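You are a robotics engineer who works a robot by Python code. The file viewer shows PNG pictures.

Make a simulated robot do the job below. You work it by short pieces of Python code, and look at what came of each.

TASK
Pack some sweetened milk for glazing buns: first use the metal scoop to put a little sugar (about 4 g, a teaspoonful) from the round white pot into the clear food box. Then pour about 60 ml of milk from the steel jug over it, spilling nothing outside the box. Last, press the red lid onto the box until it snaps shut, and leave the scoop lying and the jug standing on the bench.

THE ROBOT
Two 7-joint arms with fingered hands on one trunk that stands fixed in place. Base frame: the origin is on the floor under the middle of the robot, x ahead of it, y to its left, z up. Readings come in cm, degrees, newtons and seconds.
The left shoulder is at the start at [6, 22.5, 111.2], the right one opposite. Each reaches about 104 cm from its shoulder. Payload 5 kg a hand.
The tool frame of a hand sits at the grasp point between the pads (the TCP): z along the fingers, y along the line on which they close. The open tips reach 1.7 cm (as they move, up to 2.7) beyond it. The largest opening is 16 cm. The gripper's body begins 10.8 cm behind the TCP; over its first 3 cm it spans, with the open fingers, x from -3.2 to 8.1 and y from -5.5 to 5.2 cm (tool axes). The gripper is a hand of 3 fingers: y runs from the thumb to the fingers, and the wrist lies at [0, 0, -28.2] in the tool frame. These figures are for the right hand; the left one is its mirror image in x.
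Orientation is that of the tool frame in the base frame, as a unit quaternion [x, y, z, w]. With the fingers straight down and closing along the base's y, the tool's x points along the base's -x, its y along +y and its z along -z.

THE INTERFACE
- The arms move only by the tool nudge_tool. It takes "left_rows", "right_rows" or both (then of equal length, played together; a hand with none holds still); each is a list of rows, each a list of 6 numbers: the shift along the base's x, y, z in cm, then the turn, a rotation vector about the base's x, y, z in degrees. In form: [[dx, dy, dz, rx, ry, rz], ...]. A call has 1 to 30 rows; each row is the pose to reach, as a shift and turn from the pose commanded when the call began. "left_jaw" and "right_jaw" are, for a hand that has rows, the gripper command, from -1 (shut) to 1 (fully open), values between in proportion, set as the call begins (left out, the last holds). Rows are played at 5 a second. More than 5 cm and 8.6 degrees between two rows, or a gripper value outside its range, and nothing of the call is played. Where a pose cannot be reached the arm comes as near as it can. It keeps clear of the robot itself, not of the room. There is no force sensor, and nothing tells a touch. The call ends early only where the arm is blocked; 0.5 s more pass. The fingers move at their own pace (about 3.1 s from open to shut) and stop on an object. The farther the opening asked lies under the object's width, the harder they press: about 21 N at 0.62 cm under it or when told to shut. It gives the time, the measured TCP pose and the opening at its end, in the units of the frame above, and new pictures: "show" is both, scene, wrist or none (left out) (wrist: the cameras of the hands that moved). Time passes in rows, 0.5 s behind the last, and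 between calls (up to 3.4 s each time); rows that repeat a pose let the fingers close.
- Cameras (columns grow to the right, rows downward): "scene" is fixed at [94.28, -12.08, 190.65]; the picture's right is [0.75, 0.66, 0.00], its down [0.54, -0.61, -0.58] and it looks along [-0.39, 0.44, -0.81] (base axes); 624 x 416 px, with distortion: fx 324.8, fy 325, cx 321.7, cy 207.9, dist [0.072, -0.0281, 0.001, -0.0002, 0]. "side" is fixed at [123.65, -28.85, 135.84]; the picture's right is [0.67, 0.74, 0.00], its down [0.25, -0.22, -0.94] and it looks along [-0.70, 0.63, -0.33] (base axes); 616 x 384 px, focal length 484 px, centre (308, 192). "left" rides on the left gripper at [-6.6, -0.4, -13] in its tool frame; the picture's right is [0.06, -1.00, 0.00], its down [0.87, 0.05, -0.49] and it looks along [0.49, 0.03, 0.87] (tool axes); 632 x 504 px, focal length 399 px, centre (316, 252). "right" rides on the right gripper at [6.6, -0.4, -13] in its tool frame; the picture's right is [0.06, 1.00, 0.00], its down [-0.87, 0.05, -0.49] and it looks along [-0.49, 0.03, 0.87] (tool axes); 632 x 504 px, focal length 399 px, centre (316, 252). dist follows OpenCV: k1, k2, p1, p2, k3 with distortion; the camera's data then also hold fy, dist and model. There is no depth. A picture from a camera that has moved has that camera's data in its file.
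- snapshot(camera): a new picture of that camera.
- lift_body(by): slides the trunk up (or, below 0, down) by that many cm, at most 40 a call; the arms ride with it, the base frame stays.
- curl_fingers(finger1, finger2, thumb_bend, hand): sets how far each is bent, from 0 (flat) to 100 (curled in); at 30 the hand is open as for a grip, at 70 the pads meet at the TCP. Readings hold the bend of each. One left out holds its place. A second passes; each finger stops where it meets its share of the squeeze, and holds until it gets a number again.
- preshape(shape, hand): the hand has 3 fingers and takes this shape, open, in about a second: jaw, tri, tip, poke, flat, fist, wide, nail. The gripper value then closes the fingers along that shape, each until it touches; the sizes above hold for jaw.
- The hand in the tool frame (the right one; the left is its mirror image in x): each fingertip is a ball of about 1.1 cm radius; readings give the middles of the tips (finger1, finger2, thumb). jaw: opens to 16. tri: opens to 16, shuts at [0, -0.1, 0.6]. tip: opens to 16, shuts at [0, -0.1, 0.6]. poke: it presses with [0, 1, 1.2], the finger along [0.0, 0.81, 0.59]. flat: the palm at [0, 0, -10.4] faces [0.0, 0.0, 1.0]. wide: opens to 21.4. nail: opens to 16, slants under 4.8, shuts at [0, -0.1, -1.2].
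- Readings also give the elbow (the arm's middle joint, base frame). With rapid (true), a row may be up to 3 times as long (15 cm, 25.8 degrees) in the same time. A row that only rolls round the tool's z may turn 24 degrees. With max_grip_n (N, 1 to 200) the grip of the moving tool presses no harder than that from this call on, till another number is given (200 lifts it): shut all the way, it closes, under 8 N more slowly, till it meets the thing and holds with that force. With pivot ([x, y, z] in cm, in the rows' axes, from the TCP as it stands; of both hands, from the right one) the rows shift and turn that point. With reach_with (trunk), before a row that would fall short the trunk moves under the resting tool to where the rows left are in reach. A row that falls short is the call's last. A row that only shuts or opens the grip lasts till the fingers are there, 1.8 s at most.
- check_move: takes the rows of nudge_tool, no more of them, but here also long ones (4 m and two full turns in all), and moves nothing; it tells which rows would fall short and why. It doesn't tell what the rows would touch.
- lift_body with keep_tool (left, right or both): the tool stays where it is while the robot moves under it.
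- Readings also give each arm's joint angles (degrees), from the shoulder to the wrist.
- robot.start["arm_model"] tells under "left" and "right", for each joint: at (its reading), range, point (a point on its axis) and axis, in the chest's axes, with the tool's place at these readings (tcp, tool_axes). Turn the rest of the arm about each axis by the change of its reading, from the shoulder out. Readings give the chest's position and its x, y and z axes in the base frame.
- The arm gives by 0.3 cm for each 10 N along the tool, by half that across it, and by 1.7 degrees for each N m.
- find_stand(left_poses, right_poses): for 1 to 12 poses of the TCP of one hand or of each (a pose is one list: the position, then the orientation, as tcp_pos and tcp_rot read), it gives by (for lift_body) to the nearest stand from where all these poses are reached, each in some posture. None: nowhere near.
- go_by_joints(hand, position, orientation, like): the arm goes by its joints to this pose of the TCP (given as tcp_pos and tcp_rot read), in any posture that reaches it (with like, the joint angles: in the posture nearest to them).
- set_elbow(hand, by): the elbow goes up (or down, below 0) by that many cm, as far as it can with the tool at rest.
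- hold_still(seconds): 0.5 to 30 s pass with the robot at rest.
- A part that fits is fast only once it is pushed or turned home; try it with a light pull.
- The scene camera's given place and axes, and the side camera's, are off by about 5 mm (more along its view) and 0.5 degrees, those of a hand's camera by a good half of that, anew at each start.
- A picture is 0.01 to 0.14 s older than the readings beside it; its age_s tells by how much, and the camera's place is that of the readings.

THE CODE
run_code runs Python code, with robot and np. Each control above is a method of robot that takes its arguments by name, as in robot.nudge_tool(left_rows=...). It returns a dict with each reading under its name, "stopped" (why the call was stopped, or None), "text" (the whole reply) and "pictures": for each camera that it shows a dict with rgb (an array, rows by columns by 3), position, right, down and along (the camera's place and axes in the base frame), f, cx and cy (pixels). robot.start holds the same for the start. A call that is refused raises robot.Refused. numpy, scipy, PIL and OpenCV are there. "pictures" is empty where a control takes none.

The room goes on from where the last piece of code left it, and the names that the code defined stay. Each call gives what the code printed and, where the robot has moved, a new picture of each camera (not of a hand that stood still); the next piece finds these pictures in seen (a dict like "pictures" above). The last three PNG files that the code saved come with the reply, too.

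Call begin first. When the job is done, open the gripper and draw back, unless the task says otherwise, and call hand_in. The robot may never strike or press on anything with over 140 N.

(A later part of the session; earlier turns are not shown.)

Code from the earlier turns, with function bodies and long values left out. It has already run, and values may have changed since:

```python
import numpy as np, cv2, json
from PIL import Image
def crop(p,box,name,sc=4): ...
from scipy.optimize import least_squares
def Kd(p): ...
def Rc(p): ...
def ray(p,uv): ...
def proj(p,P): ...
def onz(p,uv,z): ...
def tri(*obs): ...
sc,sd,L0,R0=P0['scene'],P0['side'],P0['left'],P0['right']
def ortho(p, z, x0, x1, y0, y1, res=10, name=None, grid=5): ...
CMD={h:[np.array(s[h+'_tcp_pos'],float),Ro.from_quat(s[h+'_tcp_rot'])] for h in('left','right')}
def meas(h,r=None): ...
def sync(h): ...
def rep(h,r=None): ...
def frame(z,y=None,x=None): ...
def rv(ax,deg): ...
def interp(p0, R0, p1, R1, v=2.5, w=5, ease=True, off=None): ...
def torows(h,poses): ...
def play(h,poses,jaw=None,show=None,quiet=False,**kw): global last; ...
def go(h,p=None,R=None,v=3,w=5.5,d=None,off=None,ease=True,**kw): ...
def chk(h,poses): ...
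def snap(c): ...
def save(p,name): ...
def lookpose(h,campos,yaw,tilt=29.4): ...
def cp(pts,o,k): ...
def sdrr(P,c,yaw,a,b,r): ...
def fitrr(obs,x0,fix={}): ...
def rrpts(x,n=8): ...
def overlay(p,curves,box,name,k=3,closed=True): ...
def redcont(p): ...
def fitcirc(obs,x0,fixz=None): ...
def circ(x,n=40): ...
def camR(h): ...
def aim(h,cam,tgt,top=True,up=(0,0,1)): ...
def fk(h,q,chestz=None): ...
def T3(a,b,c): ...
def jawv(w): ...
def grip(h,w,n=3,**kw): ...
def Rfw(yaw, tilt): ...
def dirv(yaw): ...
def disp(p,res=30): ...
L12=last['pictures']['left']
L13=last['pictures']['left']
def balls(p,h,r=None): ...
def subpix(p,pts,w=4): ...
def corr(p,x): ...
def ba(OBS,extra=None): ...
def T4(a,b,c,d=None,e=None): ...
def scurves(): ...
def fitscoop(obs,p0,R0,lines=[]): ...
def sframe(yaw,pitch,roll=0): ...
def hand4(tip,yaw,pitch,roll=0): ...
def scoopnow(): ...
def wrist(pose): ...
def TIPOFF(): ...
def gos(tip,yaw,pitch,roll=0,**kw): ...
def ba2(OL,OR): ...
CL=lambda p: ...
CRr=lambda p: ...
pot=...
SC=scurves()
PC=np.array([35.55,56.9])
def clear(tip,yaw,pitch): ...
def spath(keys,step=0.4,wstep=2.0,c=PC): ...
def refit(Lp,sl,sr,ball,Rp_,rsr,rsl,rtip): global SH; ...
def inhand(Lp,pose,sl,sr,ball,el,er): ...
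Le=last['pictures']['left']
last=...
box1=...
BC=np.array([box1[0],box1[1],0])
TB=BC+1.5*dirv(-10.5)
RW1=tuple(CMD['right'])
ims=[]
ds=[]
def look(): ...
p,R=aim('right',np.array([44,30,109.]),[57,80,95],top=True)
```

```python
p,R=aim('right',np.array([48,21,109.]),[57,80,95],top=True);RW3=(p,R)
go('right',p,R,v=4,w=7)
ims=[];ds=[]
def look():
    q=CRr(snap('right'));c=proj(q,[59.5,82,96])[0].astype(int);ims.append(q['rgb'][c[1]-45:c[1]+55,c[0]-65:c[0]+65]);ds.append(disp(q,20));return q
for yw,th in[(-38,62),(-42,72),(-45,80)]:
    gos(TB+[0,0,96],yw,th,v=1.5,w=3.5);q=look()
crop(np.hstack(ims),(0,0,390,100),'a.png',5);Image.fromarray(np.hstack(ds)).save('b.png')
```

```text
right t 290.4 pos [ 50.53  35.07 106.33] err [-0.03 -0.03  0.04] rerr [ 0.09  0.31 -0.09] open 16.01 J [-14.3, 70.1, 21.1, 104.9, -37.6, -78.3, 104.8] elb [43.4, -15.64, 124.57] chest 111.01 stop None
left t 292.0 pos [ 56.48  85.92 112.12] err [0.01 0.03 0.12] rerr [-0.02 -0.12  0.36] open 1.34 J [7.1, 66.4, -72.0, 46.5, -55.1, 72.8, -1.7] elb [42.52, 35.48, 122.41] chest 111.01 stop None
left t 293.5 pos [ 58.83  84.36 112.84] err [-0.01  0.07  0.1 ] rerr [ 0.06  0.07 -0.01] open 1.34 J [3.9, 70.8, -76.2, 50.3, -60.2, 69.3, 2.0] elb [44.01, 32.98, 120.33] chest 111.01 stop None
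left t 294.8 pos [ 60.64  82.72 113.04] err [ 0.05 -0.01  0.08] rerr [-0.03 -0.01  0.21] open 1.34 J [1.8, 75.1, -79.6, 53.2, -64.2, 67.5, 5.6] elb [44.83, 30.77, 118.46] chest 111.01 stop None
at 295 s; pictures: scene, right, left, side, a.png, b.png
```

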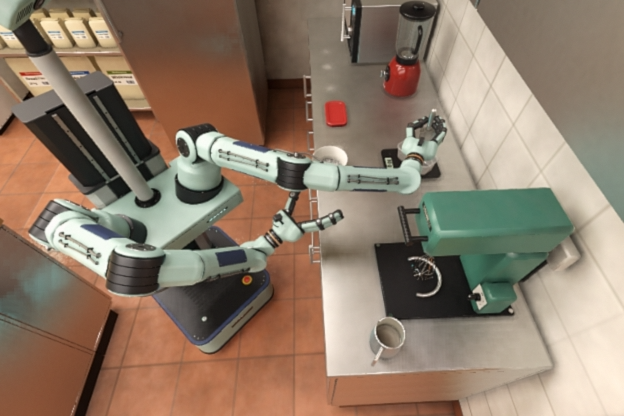

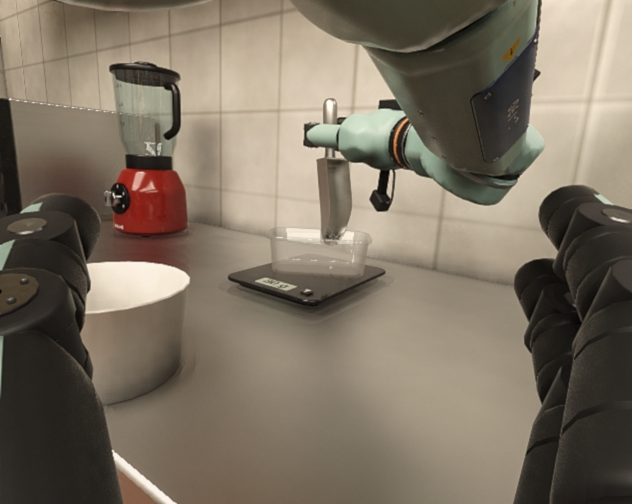

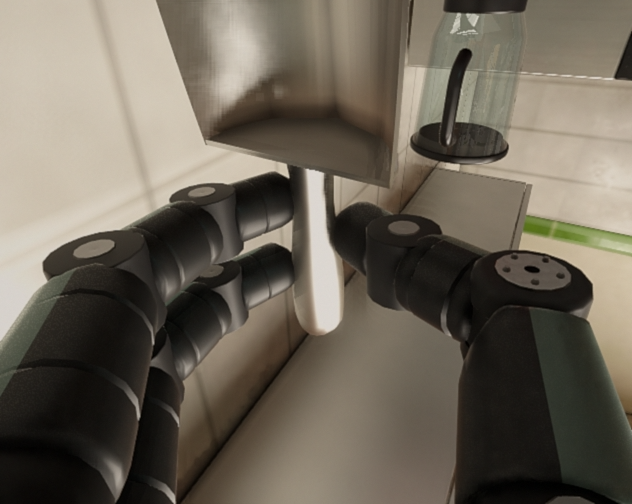

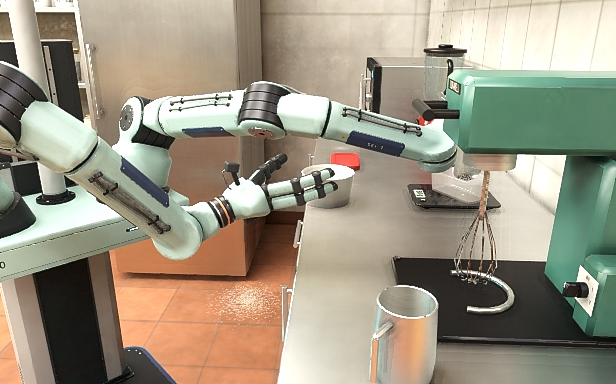

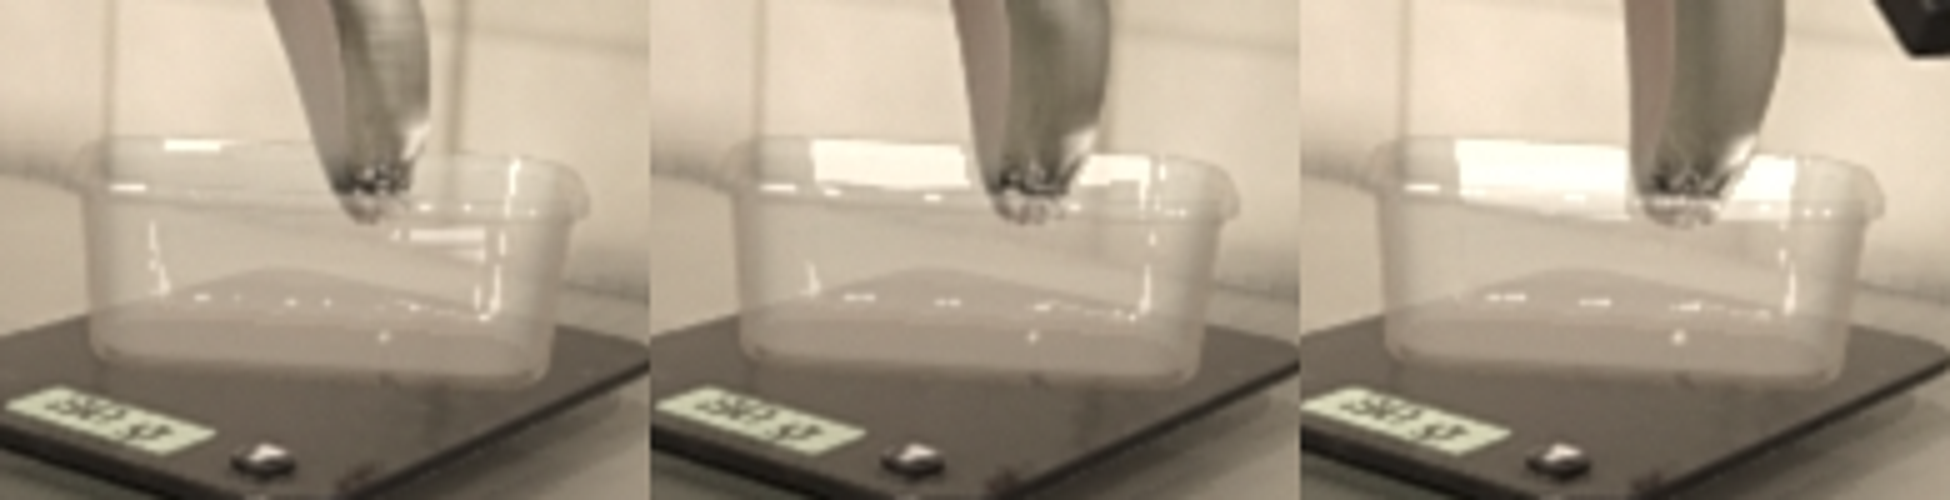

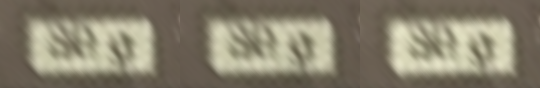

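```python
p,R=aim('right',np.array([56,4,110.]),[59,82,95],top=True);print(p,wrist((p,R)))
go('right',d=[3,-14,0],v=4);
ims=[];ds=[]
for yw,th in[(-48,90),(-50,100)]:
    h=hand4(TB+[0,0,96.3],yw,th);print(wrist(h),h[0]+h[1].apply([-8,0,-13]))
    gos(TB+[0,0,96.3],yw,th,v=1.5,w=3.5);q=look()
crop(np.hstack(ims),(0,0,260,100),'a.png',6)
crop(snap('scene'),(380,120,460,200),'b.png',8)
```

```text
[ 56.95  18.4  107.87] [55.93 -8.32 98.91]
right t 296.4 pos [ 53.55  20.98 106.35] err [-0.01 -0.12  0.06] rerr [ 0.09  0.31 -0.09] open 16.01 J [-1.2, 61.1, 16.1, 113.3, -49.2, -84.3, 113.9] elb [42.93, -26.18, 126.87] chest 110.9 stop None
[ 68.68  53.79 106.67] [ 64.71  69.93 102.34]
left t 297.8 pos [ 62.57  80.44 113.04] err [-0.01 -0.13 -0.04] rerr [ 0.01 -0.13  0.38] open 1.34 J [-0.2, 80.7, -84.0, 56.4, -69.1, 66.5, 9.8] elb [45.55, 28.14, 115.45] chest 110.9 stop None
[ 68.57  52.47 101.91] [ 64.82  69.15 100.19]
left t 299.4 pos [ 64.07  78.26 112.35] err [-0.28 -0.05 -0.03] rerr [-0.06 -0.3  -0.12] open 1.34 J [0.1, 87.9, -87.2, 57.2, -74.3, 68.8, 13.4] elb [46.25, 26.63, 111.93] chest 111.95 stop None
at 300 s; pictures: scene, right, left, side, a.png, b.png
```

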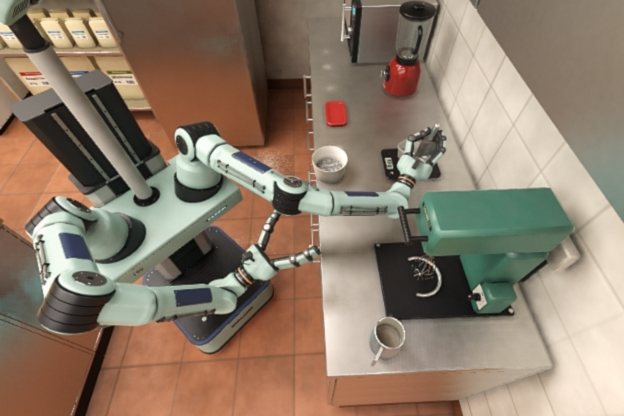

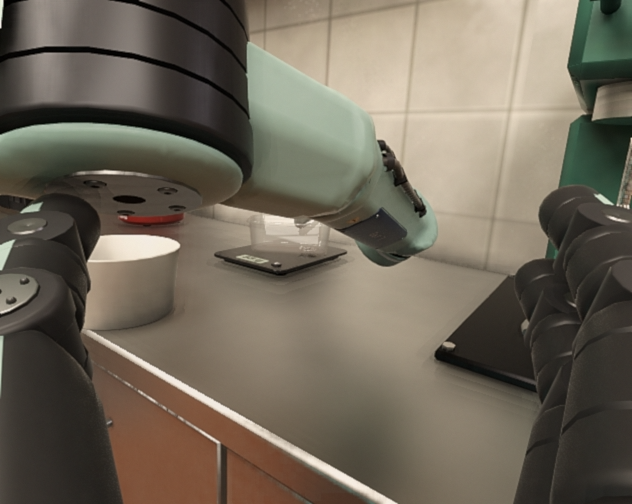

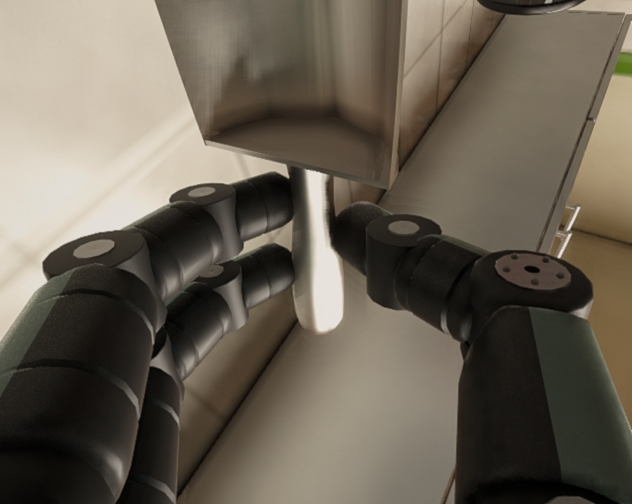

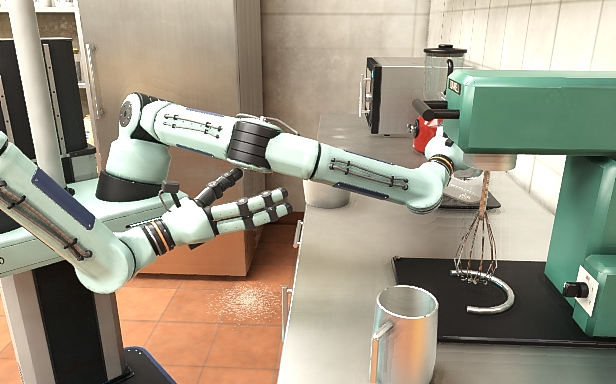

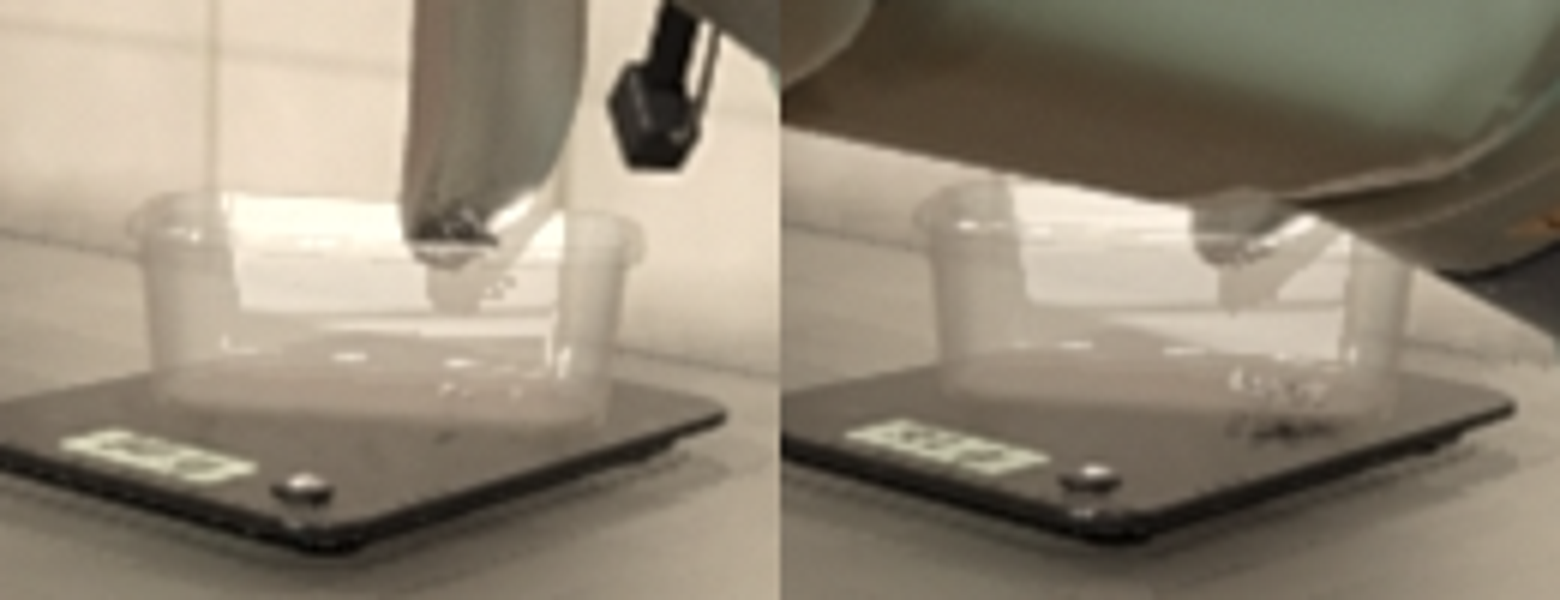

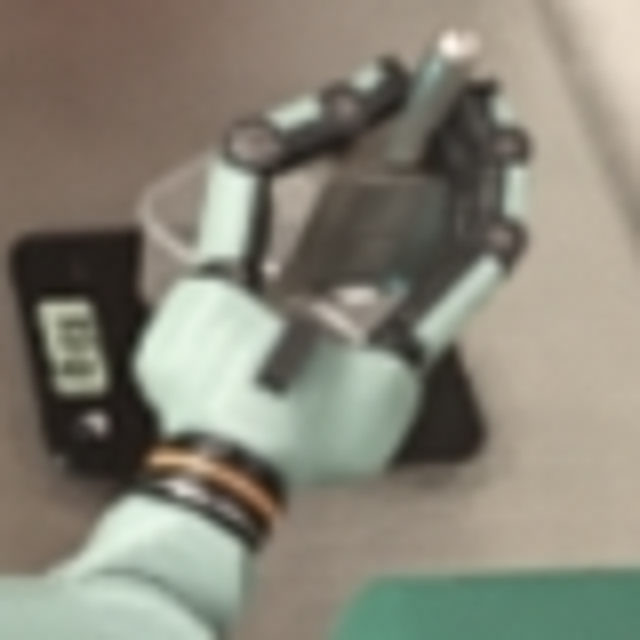

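```python
go('right',d=[2,-14,0],v=3)
gos(TB+[0,0,96.3],-50,104,v=1.5,w=3.5)
gos(TB+[0,0,97],-40,60,v=2,w=5)
gos(TB+[0,0,102],-35,20,v=2,w=5)
gos(TB+[-3,2,108],-35,0,v=2,w=5,show='wrist');Lh=last['pictures']['left']
print(last['left_elbow'])
p,R=aim('right',np.array([46,38,116.]),[57,80,95],top=True);RW4=(p,R);print(p,wrist(RW4))
crop(np.hstack([x['rgb'][0:380,150:450] for x in(Le,Lh)]),(0,0,600,380),'a.png',2)
```

```text
right t 301.9 pos [ 55.72   7.11 106.32] err [0.16 0.01 0.03] rerr [ 0.09  0.31 -0.09] open 16.01 J [12.1, 55.1, 11.7, 114.6, -62.2, -91.3, 124.9] elb [40.21, -35.6, 128.33] chest 112.02 stop None
left t 302.6 pos [ 65.17  77.35 112.08] err [ 0.1  -0.11  0.11] rerr [-0.07 -0.   -0.05] open 1.34 J [0.8, 90.2, -88.8, 55.9, -75.7, 70.8, 12.0] elb [46.27, 26.68, 110.41] chest 112.02 stop None
left t 305.7 pos [ 56.15  86.32 112.83] err [-0.01 -0.08  0.04] rerr [-0.15 -0.02 -0.18] open 1.34 J [5.5, 63.6, -70.3, 51.5, -55.7, 66.9, 2.0] elb [42.11, 35.08, 124.95] chest 112.02 stop None
left t 308.8 pos [ 48.64  90.9  110.43] err [-0.08 -0.05  0.32] rerr [0.09 0.05 0.  ] open 1.31 J [17.6, 41.8, -51.2, 55.4, -34.4, 59.2, -3.6] elb [32.39, 42.88, 134.66] chest 112.02 stop None
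left t 311.2 pos [ 44.13  94.07 110.74] err [-0.06  0.04  0.21] rerr [-0.06 -0.15  0.08] open 1.31 J [33.9, 32.9, -36.7, 53.6, -17.6, 59.3, -17.3] elb [25.1, 48.17, 136.4] chest 112.02 stop None
[25.1, 48.17, 136.4]
[ 49.78  50.85 110.23] [ 42.65  23.62 108.46]
at 311 s; pictures: scene, right, left, side, a.png
```

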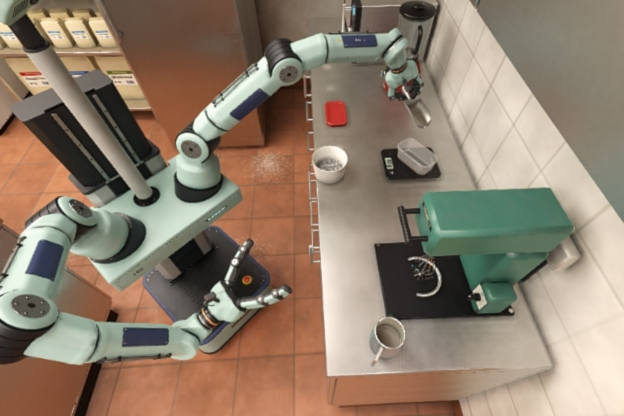

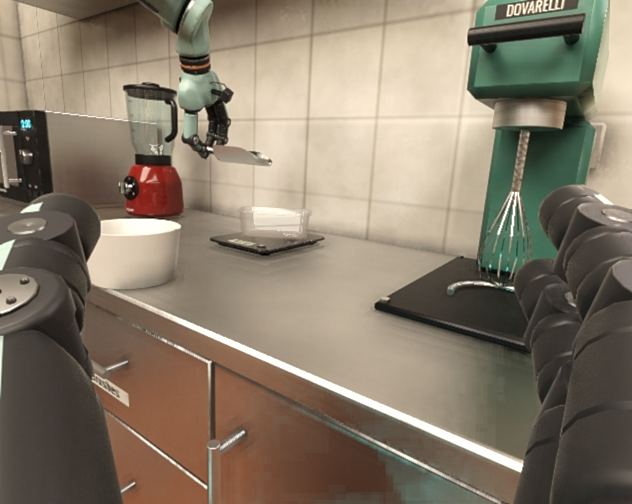

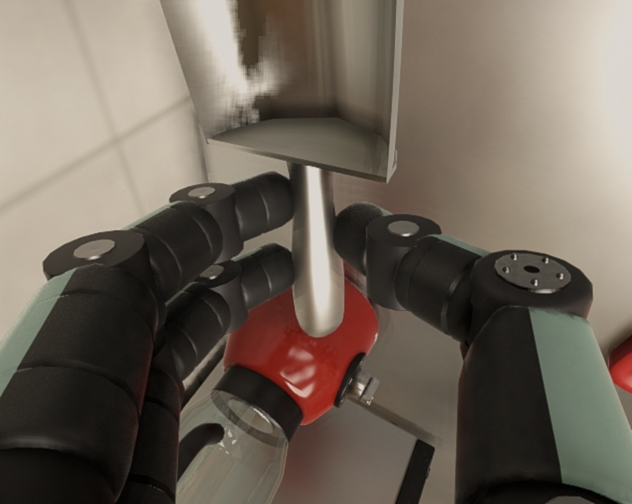

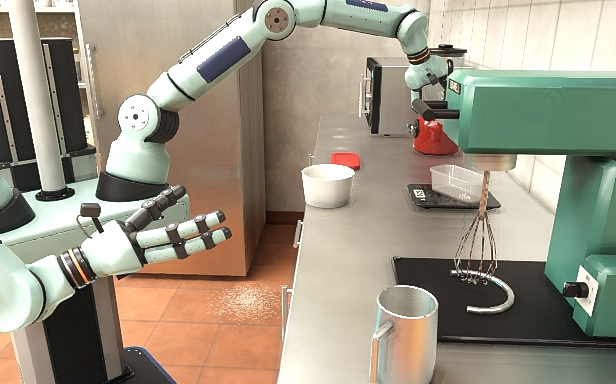

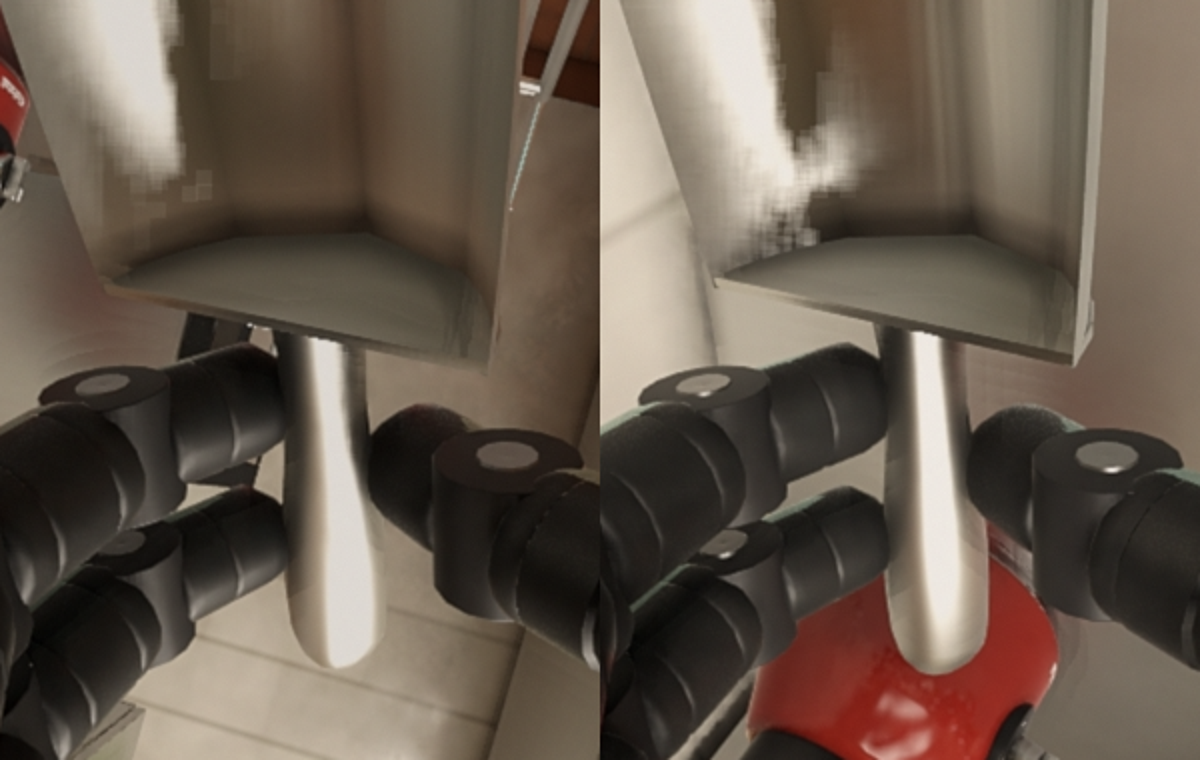

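```python
o,Q=inhand(Lh,CMD['left'],cp([(714-600,286)],(150,0),2)[0],cp([(1073-600,366)],(150,0),2)[0],cp([(937-600,627)],(150,0),2)[0],cp([(621-600,0)],(150,0),2)[0],cp([(1094-600,0)],(150,0),2)[0])
SH=[o,Q]
gos((46,82,106),-30,35,v=2.5,w=5);print(wrist(CMD['left']))
p,R=aim('right',np.array([50,44,118.]),[56,80,95],top=True);RW4=(p,R);print(p,wrist(RW4))
r=chk('right',[RW4])
go('right',p,R,v=4,w=7)
q=CRr(snap('right'));so,sR=scoopnow()
overlay(q,[so+sR.apply(c) for c in SC],(100,0,420,340),'a.png',3,False);crop(q,(240,190,420,330),'b.png',6)
```

```text
res [-1.41  0.24  1.42  0.36 -0.1  -0.78 -2.05  1.87]
root [-3.66 -0.01  0.07] ball [4.12 0.08 0.95] at fingers [array([-1.5 ,  0.02,  0.31]), array([1.5 , 0.05, 0.65])] rel euler [  1.96 -10.51 -32.91] world [ 47.41  92.31 111.13] [-34.07   2.3   -3.86]
left t 318.0 pos [ 35.29  87.88 117.79] err [0.04 0.   0.11] rerr [-0.08  0.02  0.36] open 1.31 J [-5.1, 28.8, -71.1, 84.1, -56.3, 49.2, 12.7] elb [26.4, 35.94, 143.93] chest 112.02 stop None
[ 42.93  66.05 133.8 ]
[ 52.48  56.42 110.77] [ 47.85  28.64 112.16]
every row is in reach
right fingertips at the last pose, as now bent (base frame): [[61.6, 55.6, 112.2], [61.5, 55.5, 109.2], [43.6, 58.4, 110.8]]
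right t 322.4 pos [ 52.56  56.51 110.81] err [0.08 0.09 0.04] rerr [0.37 0.26 0.33] open 16.01 J [-40.4, 73.5, 15.2, 70.6, -44.3, -36.6, 116.2] elb [35.49, -0.33, 127.99] chest 112.17 stop None
at 323 s; pictures: scene, right, left, side, a.png, b.png
```

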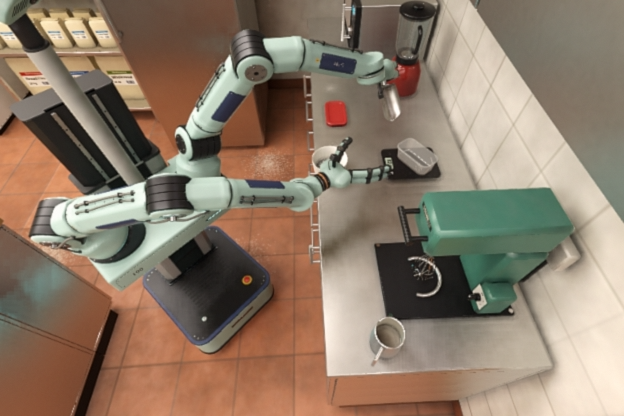

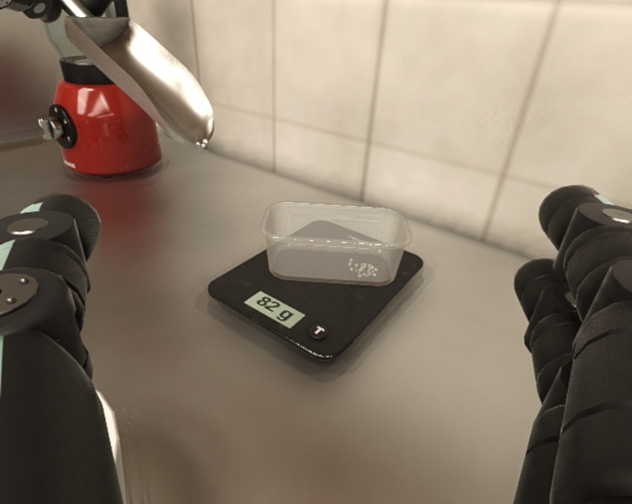

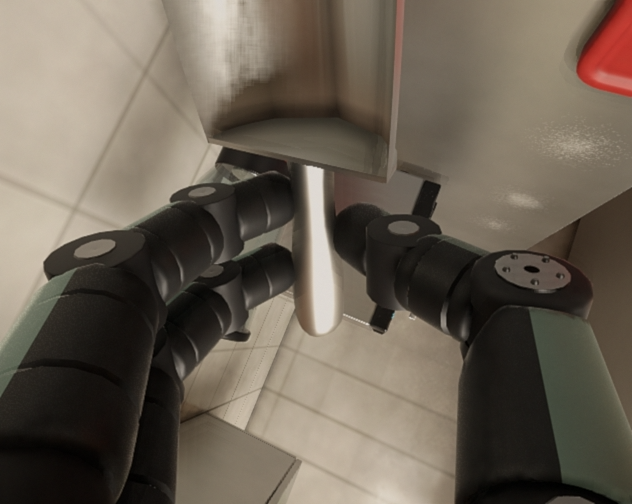

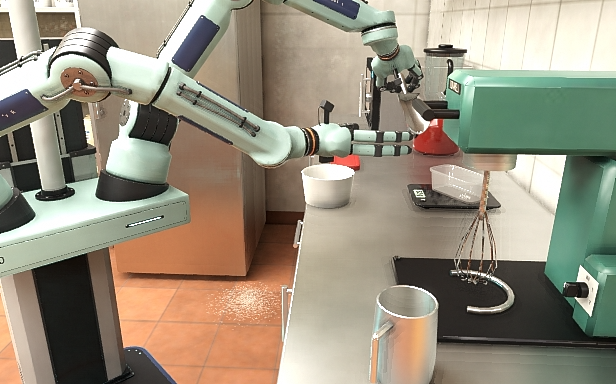

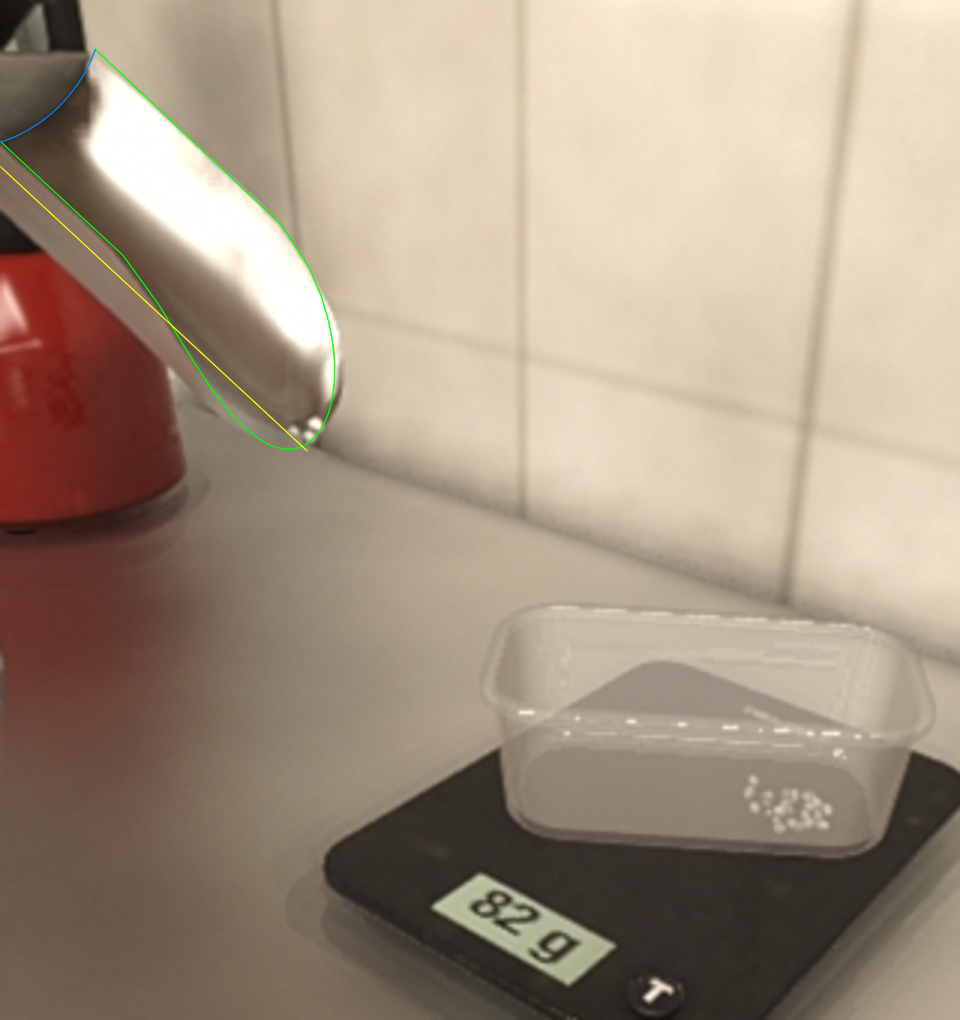

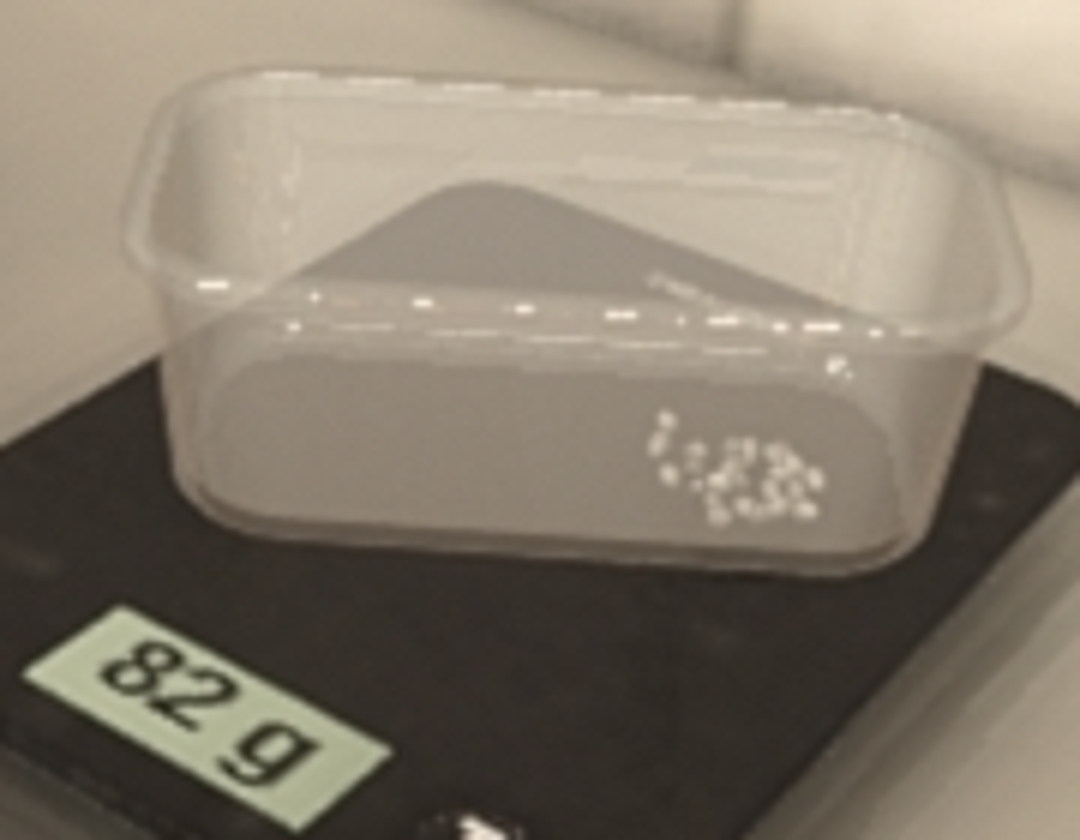

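```python
go('right',RW1[0],RW1[1],v=4,w=7)
gos((PC[0],PC[1],102),-25,46,v=2.5,w=5,show='wrist');Li=last['pictures']['left']
Ri=CRr(snap('right'));so,sR=scoopnow()
overlay(Ri,[so+sR.apply(c) for c in SC]+[circ(pot)],(210,130,410,350),'b.png',5,False)
crop(np.hstack([x['rgb'][0:380,150:450] for x in(Lh,Li)]),(0,0,600,380),'a.png',2)
```

```text
right t 328.9 pos [ 53.03  29.43 109.5 ] err [-0.06  0.08  0.03] rerr [-0.04  0.06 -0.26] open 16.01 J [-12.7, 83.0, 22.9, 49.6, -90.2, -109.4, 171.0] elb [45.05, -13.46, 116.66] chest 111.85 stop None
left t 333.1 pos [ 26.61  60.7  116.12] err [ 0.06 -0.08  0.32] rerr [-0.05  0.06  0.19] open 1.3 J [-59.7, 42.7, -103.8, 128.5, -66.8, 57.1, 35.6] elb [22.4, 13.31, 147.35] chest 111.85 stop None
at 333 s; pictures: scene, right, left, side, b.png, a.png
```

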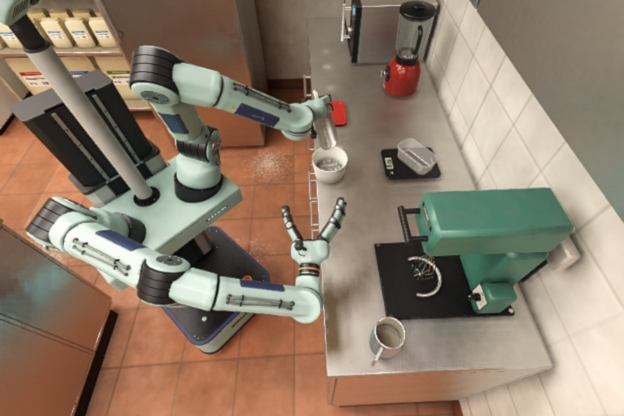

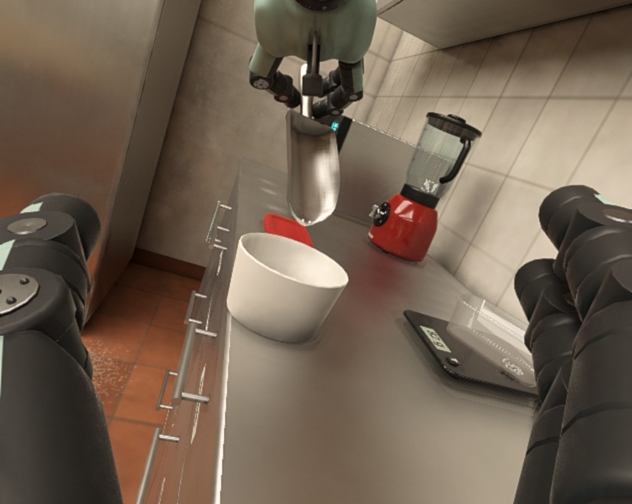

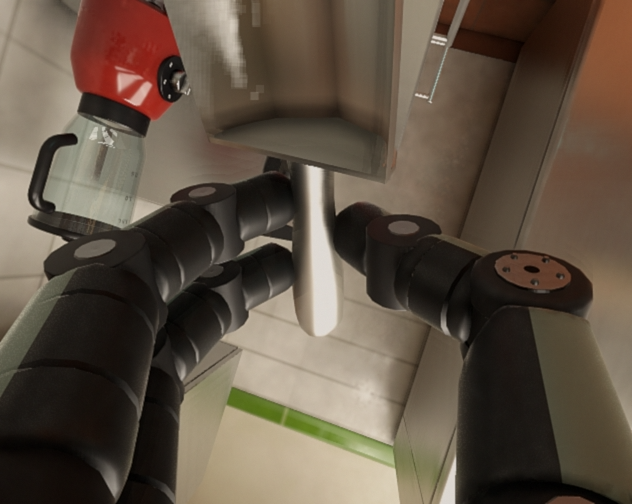

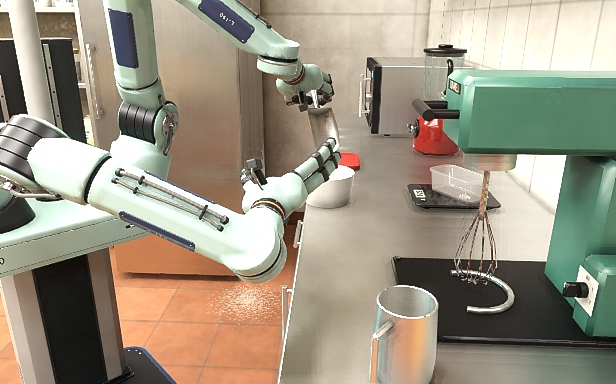

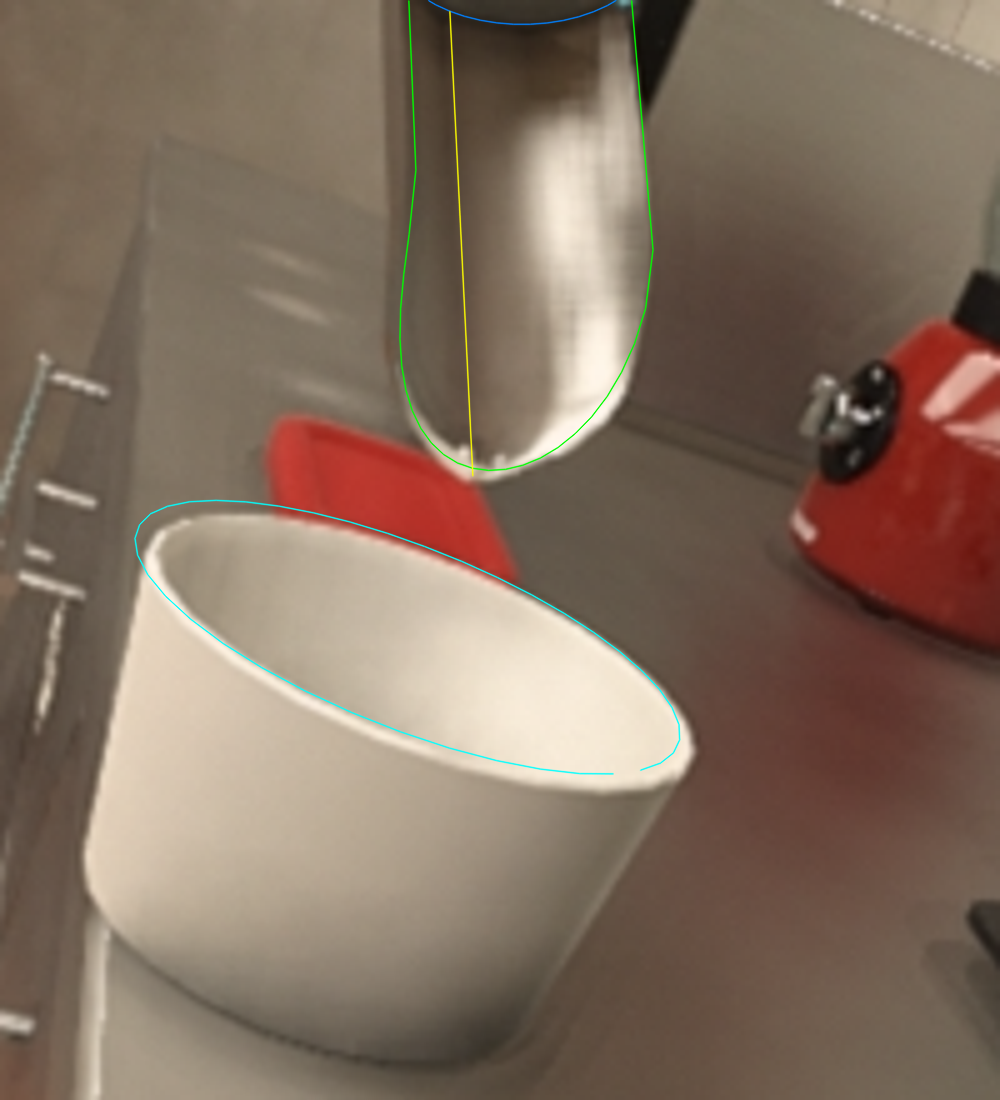

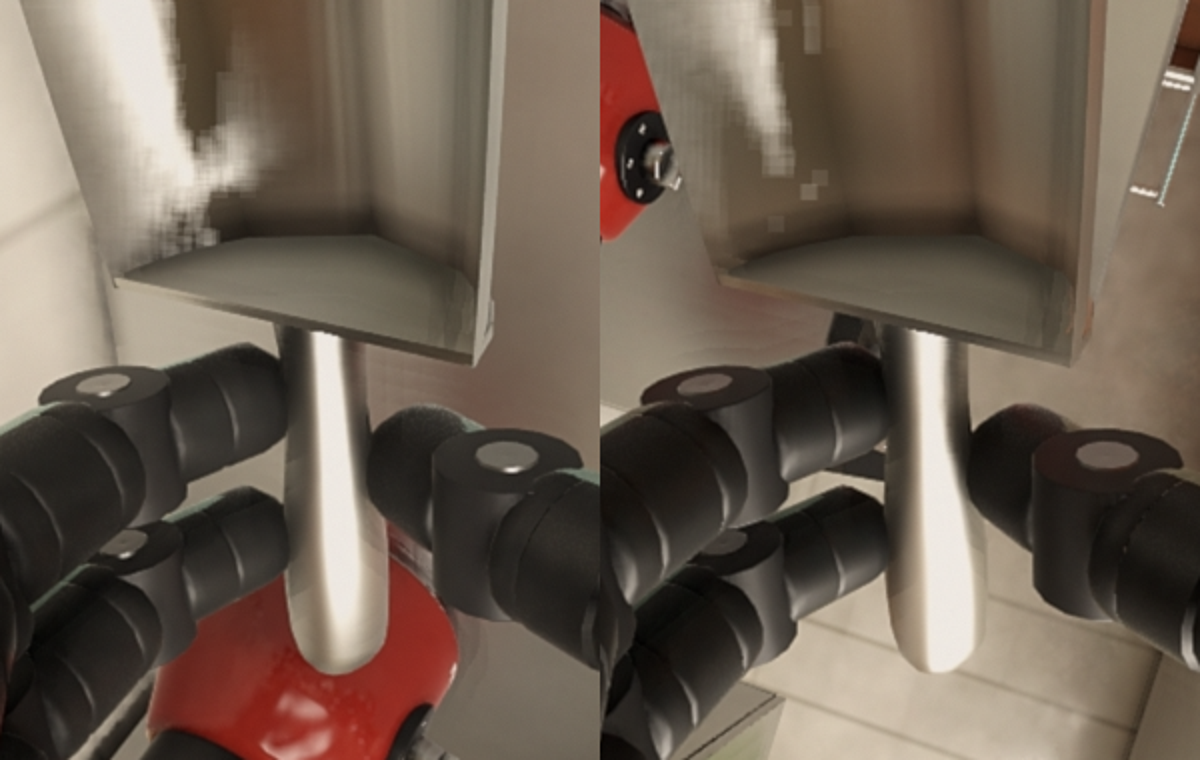

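```python
pts=cp([(143,555),(215,514),(400,543),(600,640),(695,750),(610,793),(420,755),(230,655)],(210,130),5)
P=np.array([onz(Ri,uv,97.95) for uv in pts])
def ff(x):
    c=proj(Ri,circ([x[0],x[1],97.95,7.03],400));return [np.min(np.linalg.norm(c-uv,axis=1)) for uv in pts]
r=least_squares(ff,PC+[0.4,-0.2],diff_step=1e-3);print(r.x,r.fun)
PC=PC+0.5*dirv(-25)[:2];print(PC)
YW=-25
k1=[(-0.8,94,52,YW),(-0.5,91.2,52,YW),(1.5,90.95,47,YW),(3,90.95,42,YW),(4.6,91.1,35,YW),(5.2,91.6,31.5,YW)]
k2=[(5.2,91.6,31.5,YW),(5.5,92.5,27,YW),(5.65,93.5,22.5,YW),(5.7,94.5,18.5,YW),(5.6,96,14,YW),(5.3,98,12,YW),(4.5,100,12,YW)]
r=chk('left',[hand4(np.array([PC[0],PC[1],z])+u*dirv(y),y,th) for u,z,th,y in k1+k2])
if 'every row' in r['text']:
    gos(np.array([PC[0],PC[1],94])-0.8*dirv(YW),YW,52,v=1.5,w=3)
    play('left',spath(k1,step=0.45,wstep=2.5,c=PC))
    play('left',spath(k2,step=0.5,wstep=2.5,c=PC),show='wrist');Lj=last['pictures']['left']
    q=snap('right');crop(q,(230,170,380,320),'b.png',7)
    crop(snap('scene'),(295,120,375,200),'c.png',8)
```

```text
[36.3  56.51] [0.13 0.34 0.64 0.3  0.09 0.08 0.54 0.59]
[36.   56.69]
every row is in reach
left fingertips at the last pose, as now bent (base frame): [[27.5, 62.0, 105.8], [25.1, 63.2, 107.1], [24.6, 60.1, 104.8]]
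left t 339.4 pos [ 27.67  60.11 108.8 ] err [ 0.04 -0.16  0.05] rerr [-0.17 -0.48  0.28] open 1.27 J [-46.1, 50.4, -88.7, 131.3, -67.2, 51.6, 49.1] elb [30.43, 12.9, 142.71] chest 112.01 stop None
left t 344.3 pos [ 28.89  59.68 102.75] err [ 0.03 -0.02  0.24] rerr [ 0.21 -0.19  0.24] open 1.27 J [-46.4, 42.3, -89.3, 134.9, -64.2, 36.6, 63.9] elb [27.65, 16.79, 145.81] chest 112.01 stop None
left t 349.1 pos [ 25.44  61.18 106.12] err [-0.16 -0.04  0.16] rerr [-0.09  0.    0.11] open 1.26 J [-72.5, 27.9, -122.9, 138.4, -61.2, 28.4, 55.6] elb [14.05, 20.91, 151.55] chest 111.85 stop None
at 349 s; pictures: scene, left, side, b.png, c.png
```

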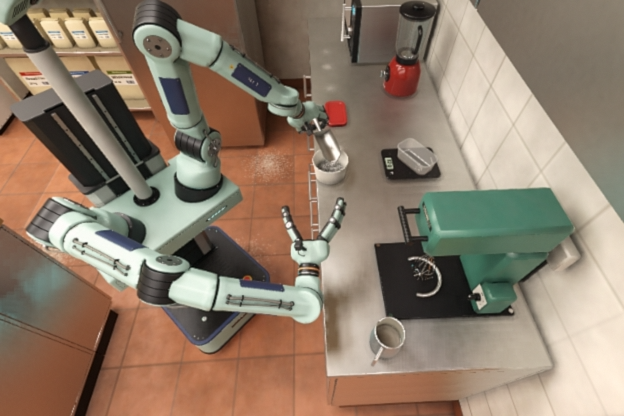

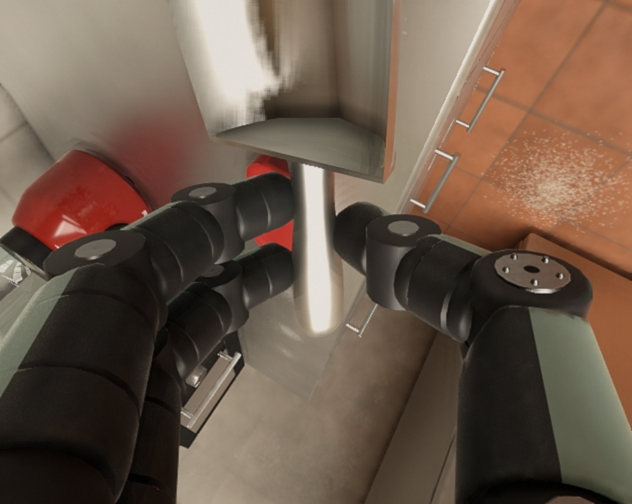

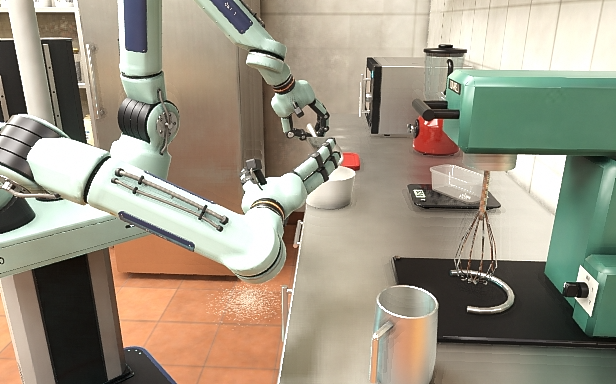

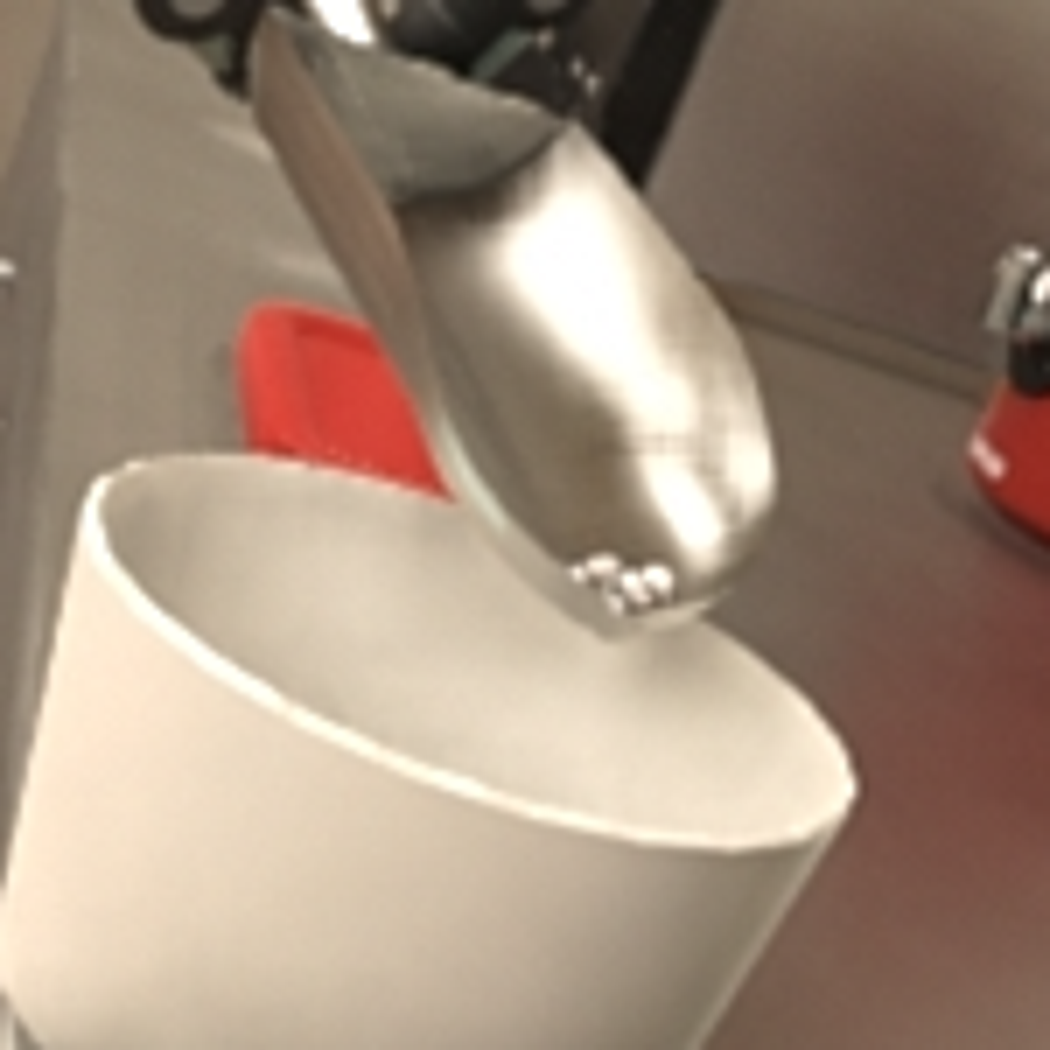

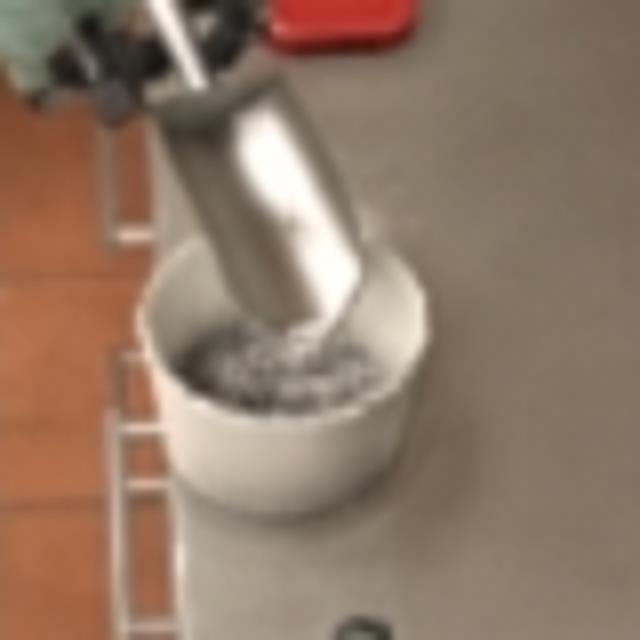

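```python
qc=CRr(q)
def fitpot(c,pts,x0):
    def ff(x):
        cc=proj(c,circ([x[0],x[1],97.95,7.03],2000));return [np.min(np.linalg.norm(cc-uv,axis=1)) for uv in pts]
    from scipy.optimize import minimize
    r=minimize(lambda x:np.sum(np.square(ff(x))),x0,method='Nelder-Mead',options={'initial_simplex':[x0,x0+[.4,0],x0+[0,.4]]});print(r.x,np.round(ff(r.x),1));return r.x
PCn=fitpot(qc,cp([(82,510),(170,453),(330,466),(780,692),(858,790),(735,852),(470,805),(230,690)],(230,170),7),PC+[0.6,-0.3])
s0=onz(sc,cp([(148,311)],(280,60),3)[0],97.95)
print('scene shift',onz(sc,cp([(283,322)],(295,120),8)[0],97.95)-onz(sc,cp([(273,305)],(295,120),8)[0],97.95))
crop(sc,(295,120,375,200),'a.png',8)
for YW in(10,0,-10):
  k1=[(-0.3,94,48,YW),(0.2,91.1,49.5,YW),(1.5,90.65,45,YW),(3,90.65,40,YW),(4.6,90.9,34.5,YW),(5.3,91.5,31,YW)]
  k2=[(5.3,91.5,31,YW),(5.75,92.5,26.5,YW),(6.0,93.5,21.8,YW),(6.2,94.5,17.3,YW),(6.4,96,11,YW),(6.4,97.8,5,YW),(5.5,100,5,YW)]
  r=chk('left',[hand4(np.array([PCn[0],PCn[1],z])+u*dirv(y),y,th) for u,z,th,y in [(0,100,45,YW)]+k1+k2])
  print(wrist(hand4(np.array([PCn[0],PCn[1],91.1]),YW,49.5)))
```

```text
[36.76 56.21] [0.8 0.6 1.  1.1 0.2 0.5 0.6 0.5]
scene shift [ 1.12 -0.54  0.  ]
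every row is in reach
left fingertips at the last pose, as now bent (base frame): [[27.1, 55.8, 104.0], [24.2, 55.4, 104.9], [26.0, 52.6, 102.8]]
[ 51.34  43.19 116.68]
every row is in reach
left fingertips at the last pose, as now bent (base frame): [[27.2, 57.5, 104.0], [24.3, 57.6, 104.9], [25.5, 54.5, 102.8]]
[ 48.86  40.86 116.68]
every row is in reach
left fingertips at the last pose, as now bent (base frame): [[27.6, 59.1, 104.0], [24.7, 59.7, 104.9], [25.4, 56.5, 102.8]]
[ 46.01  38.99 116.68]
at 349 s; pictures: scene, side, a.png
```

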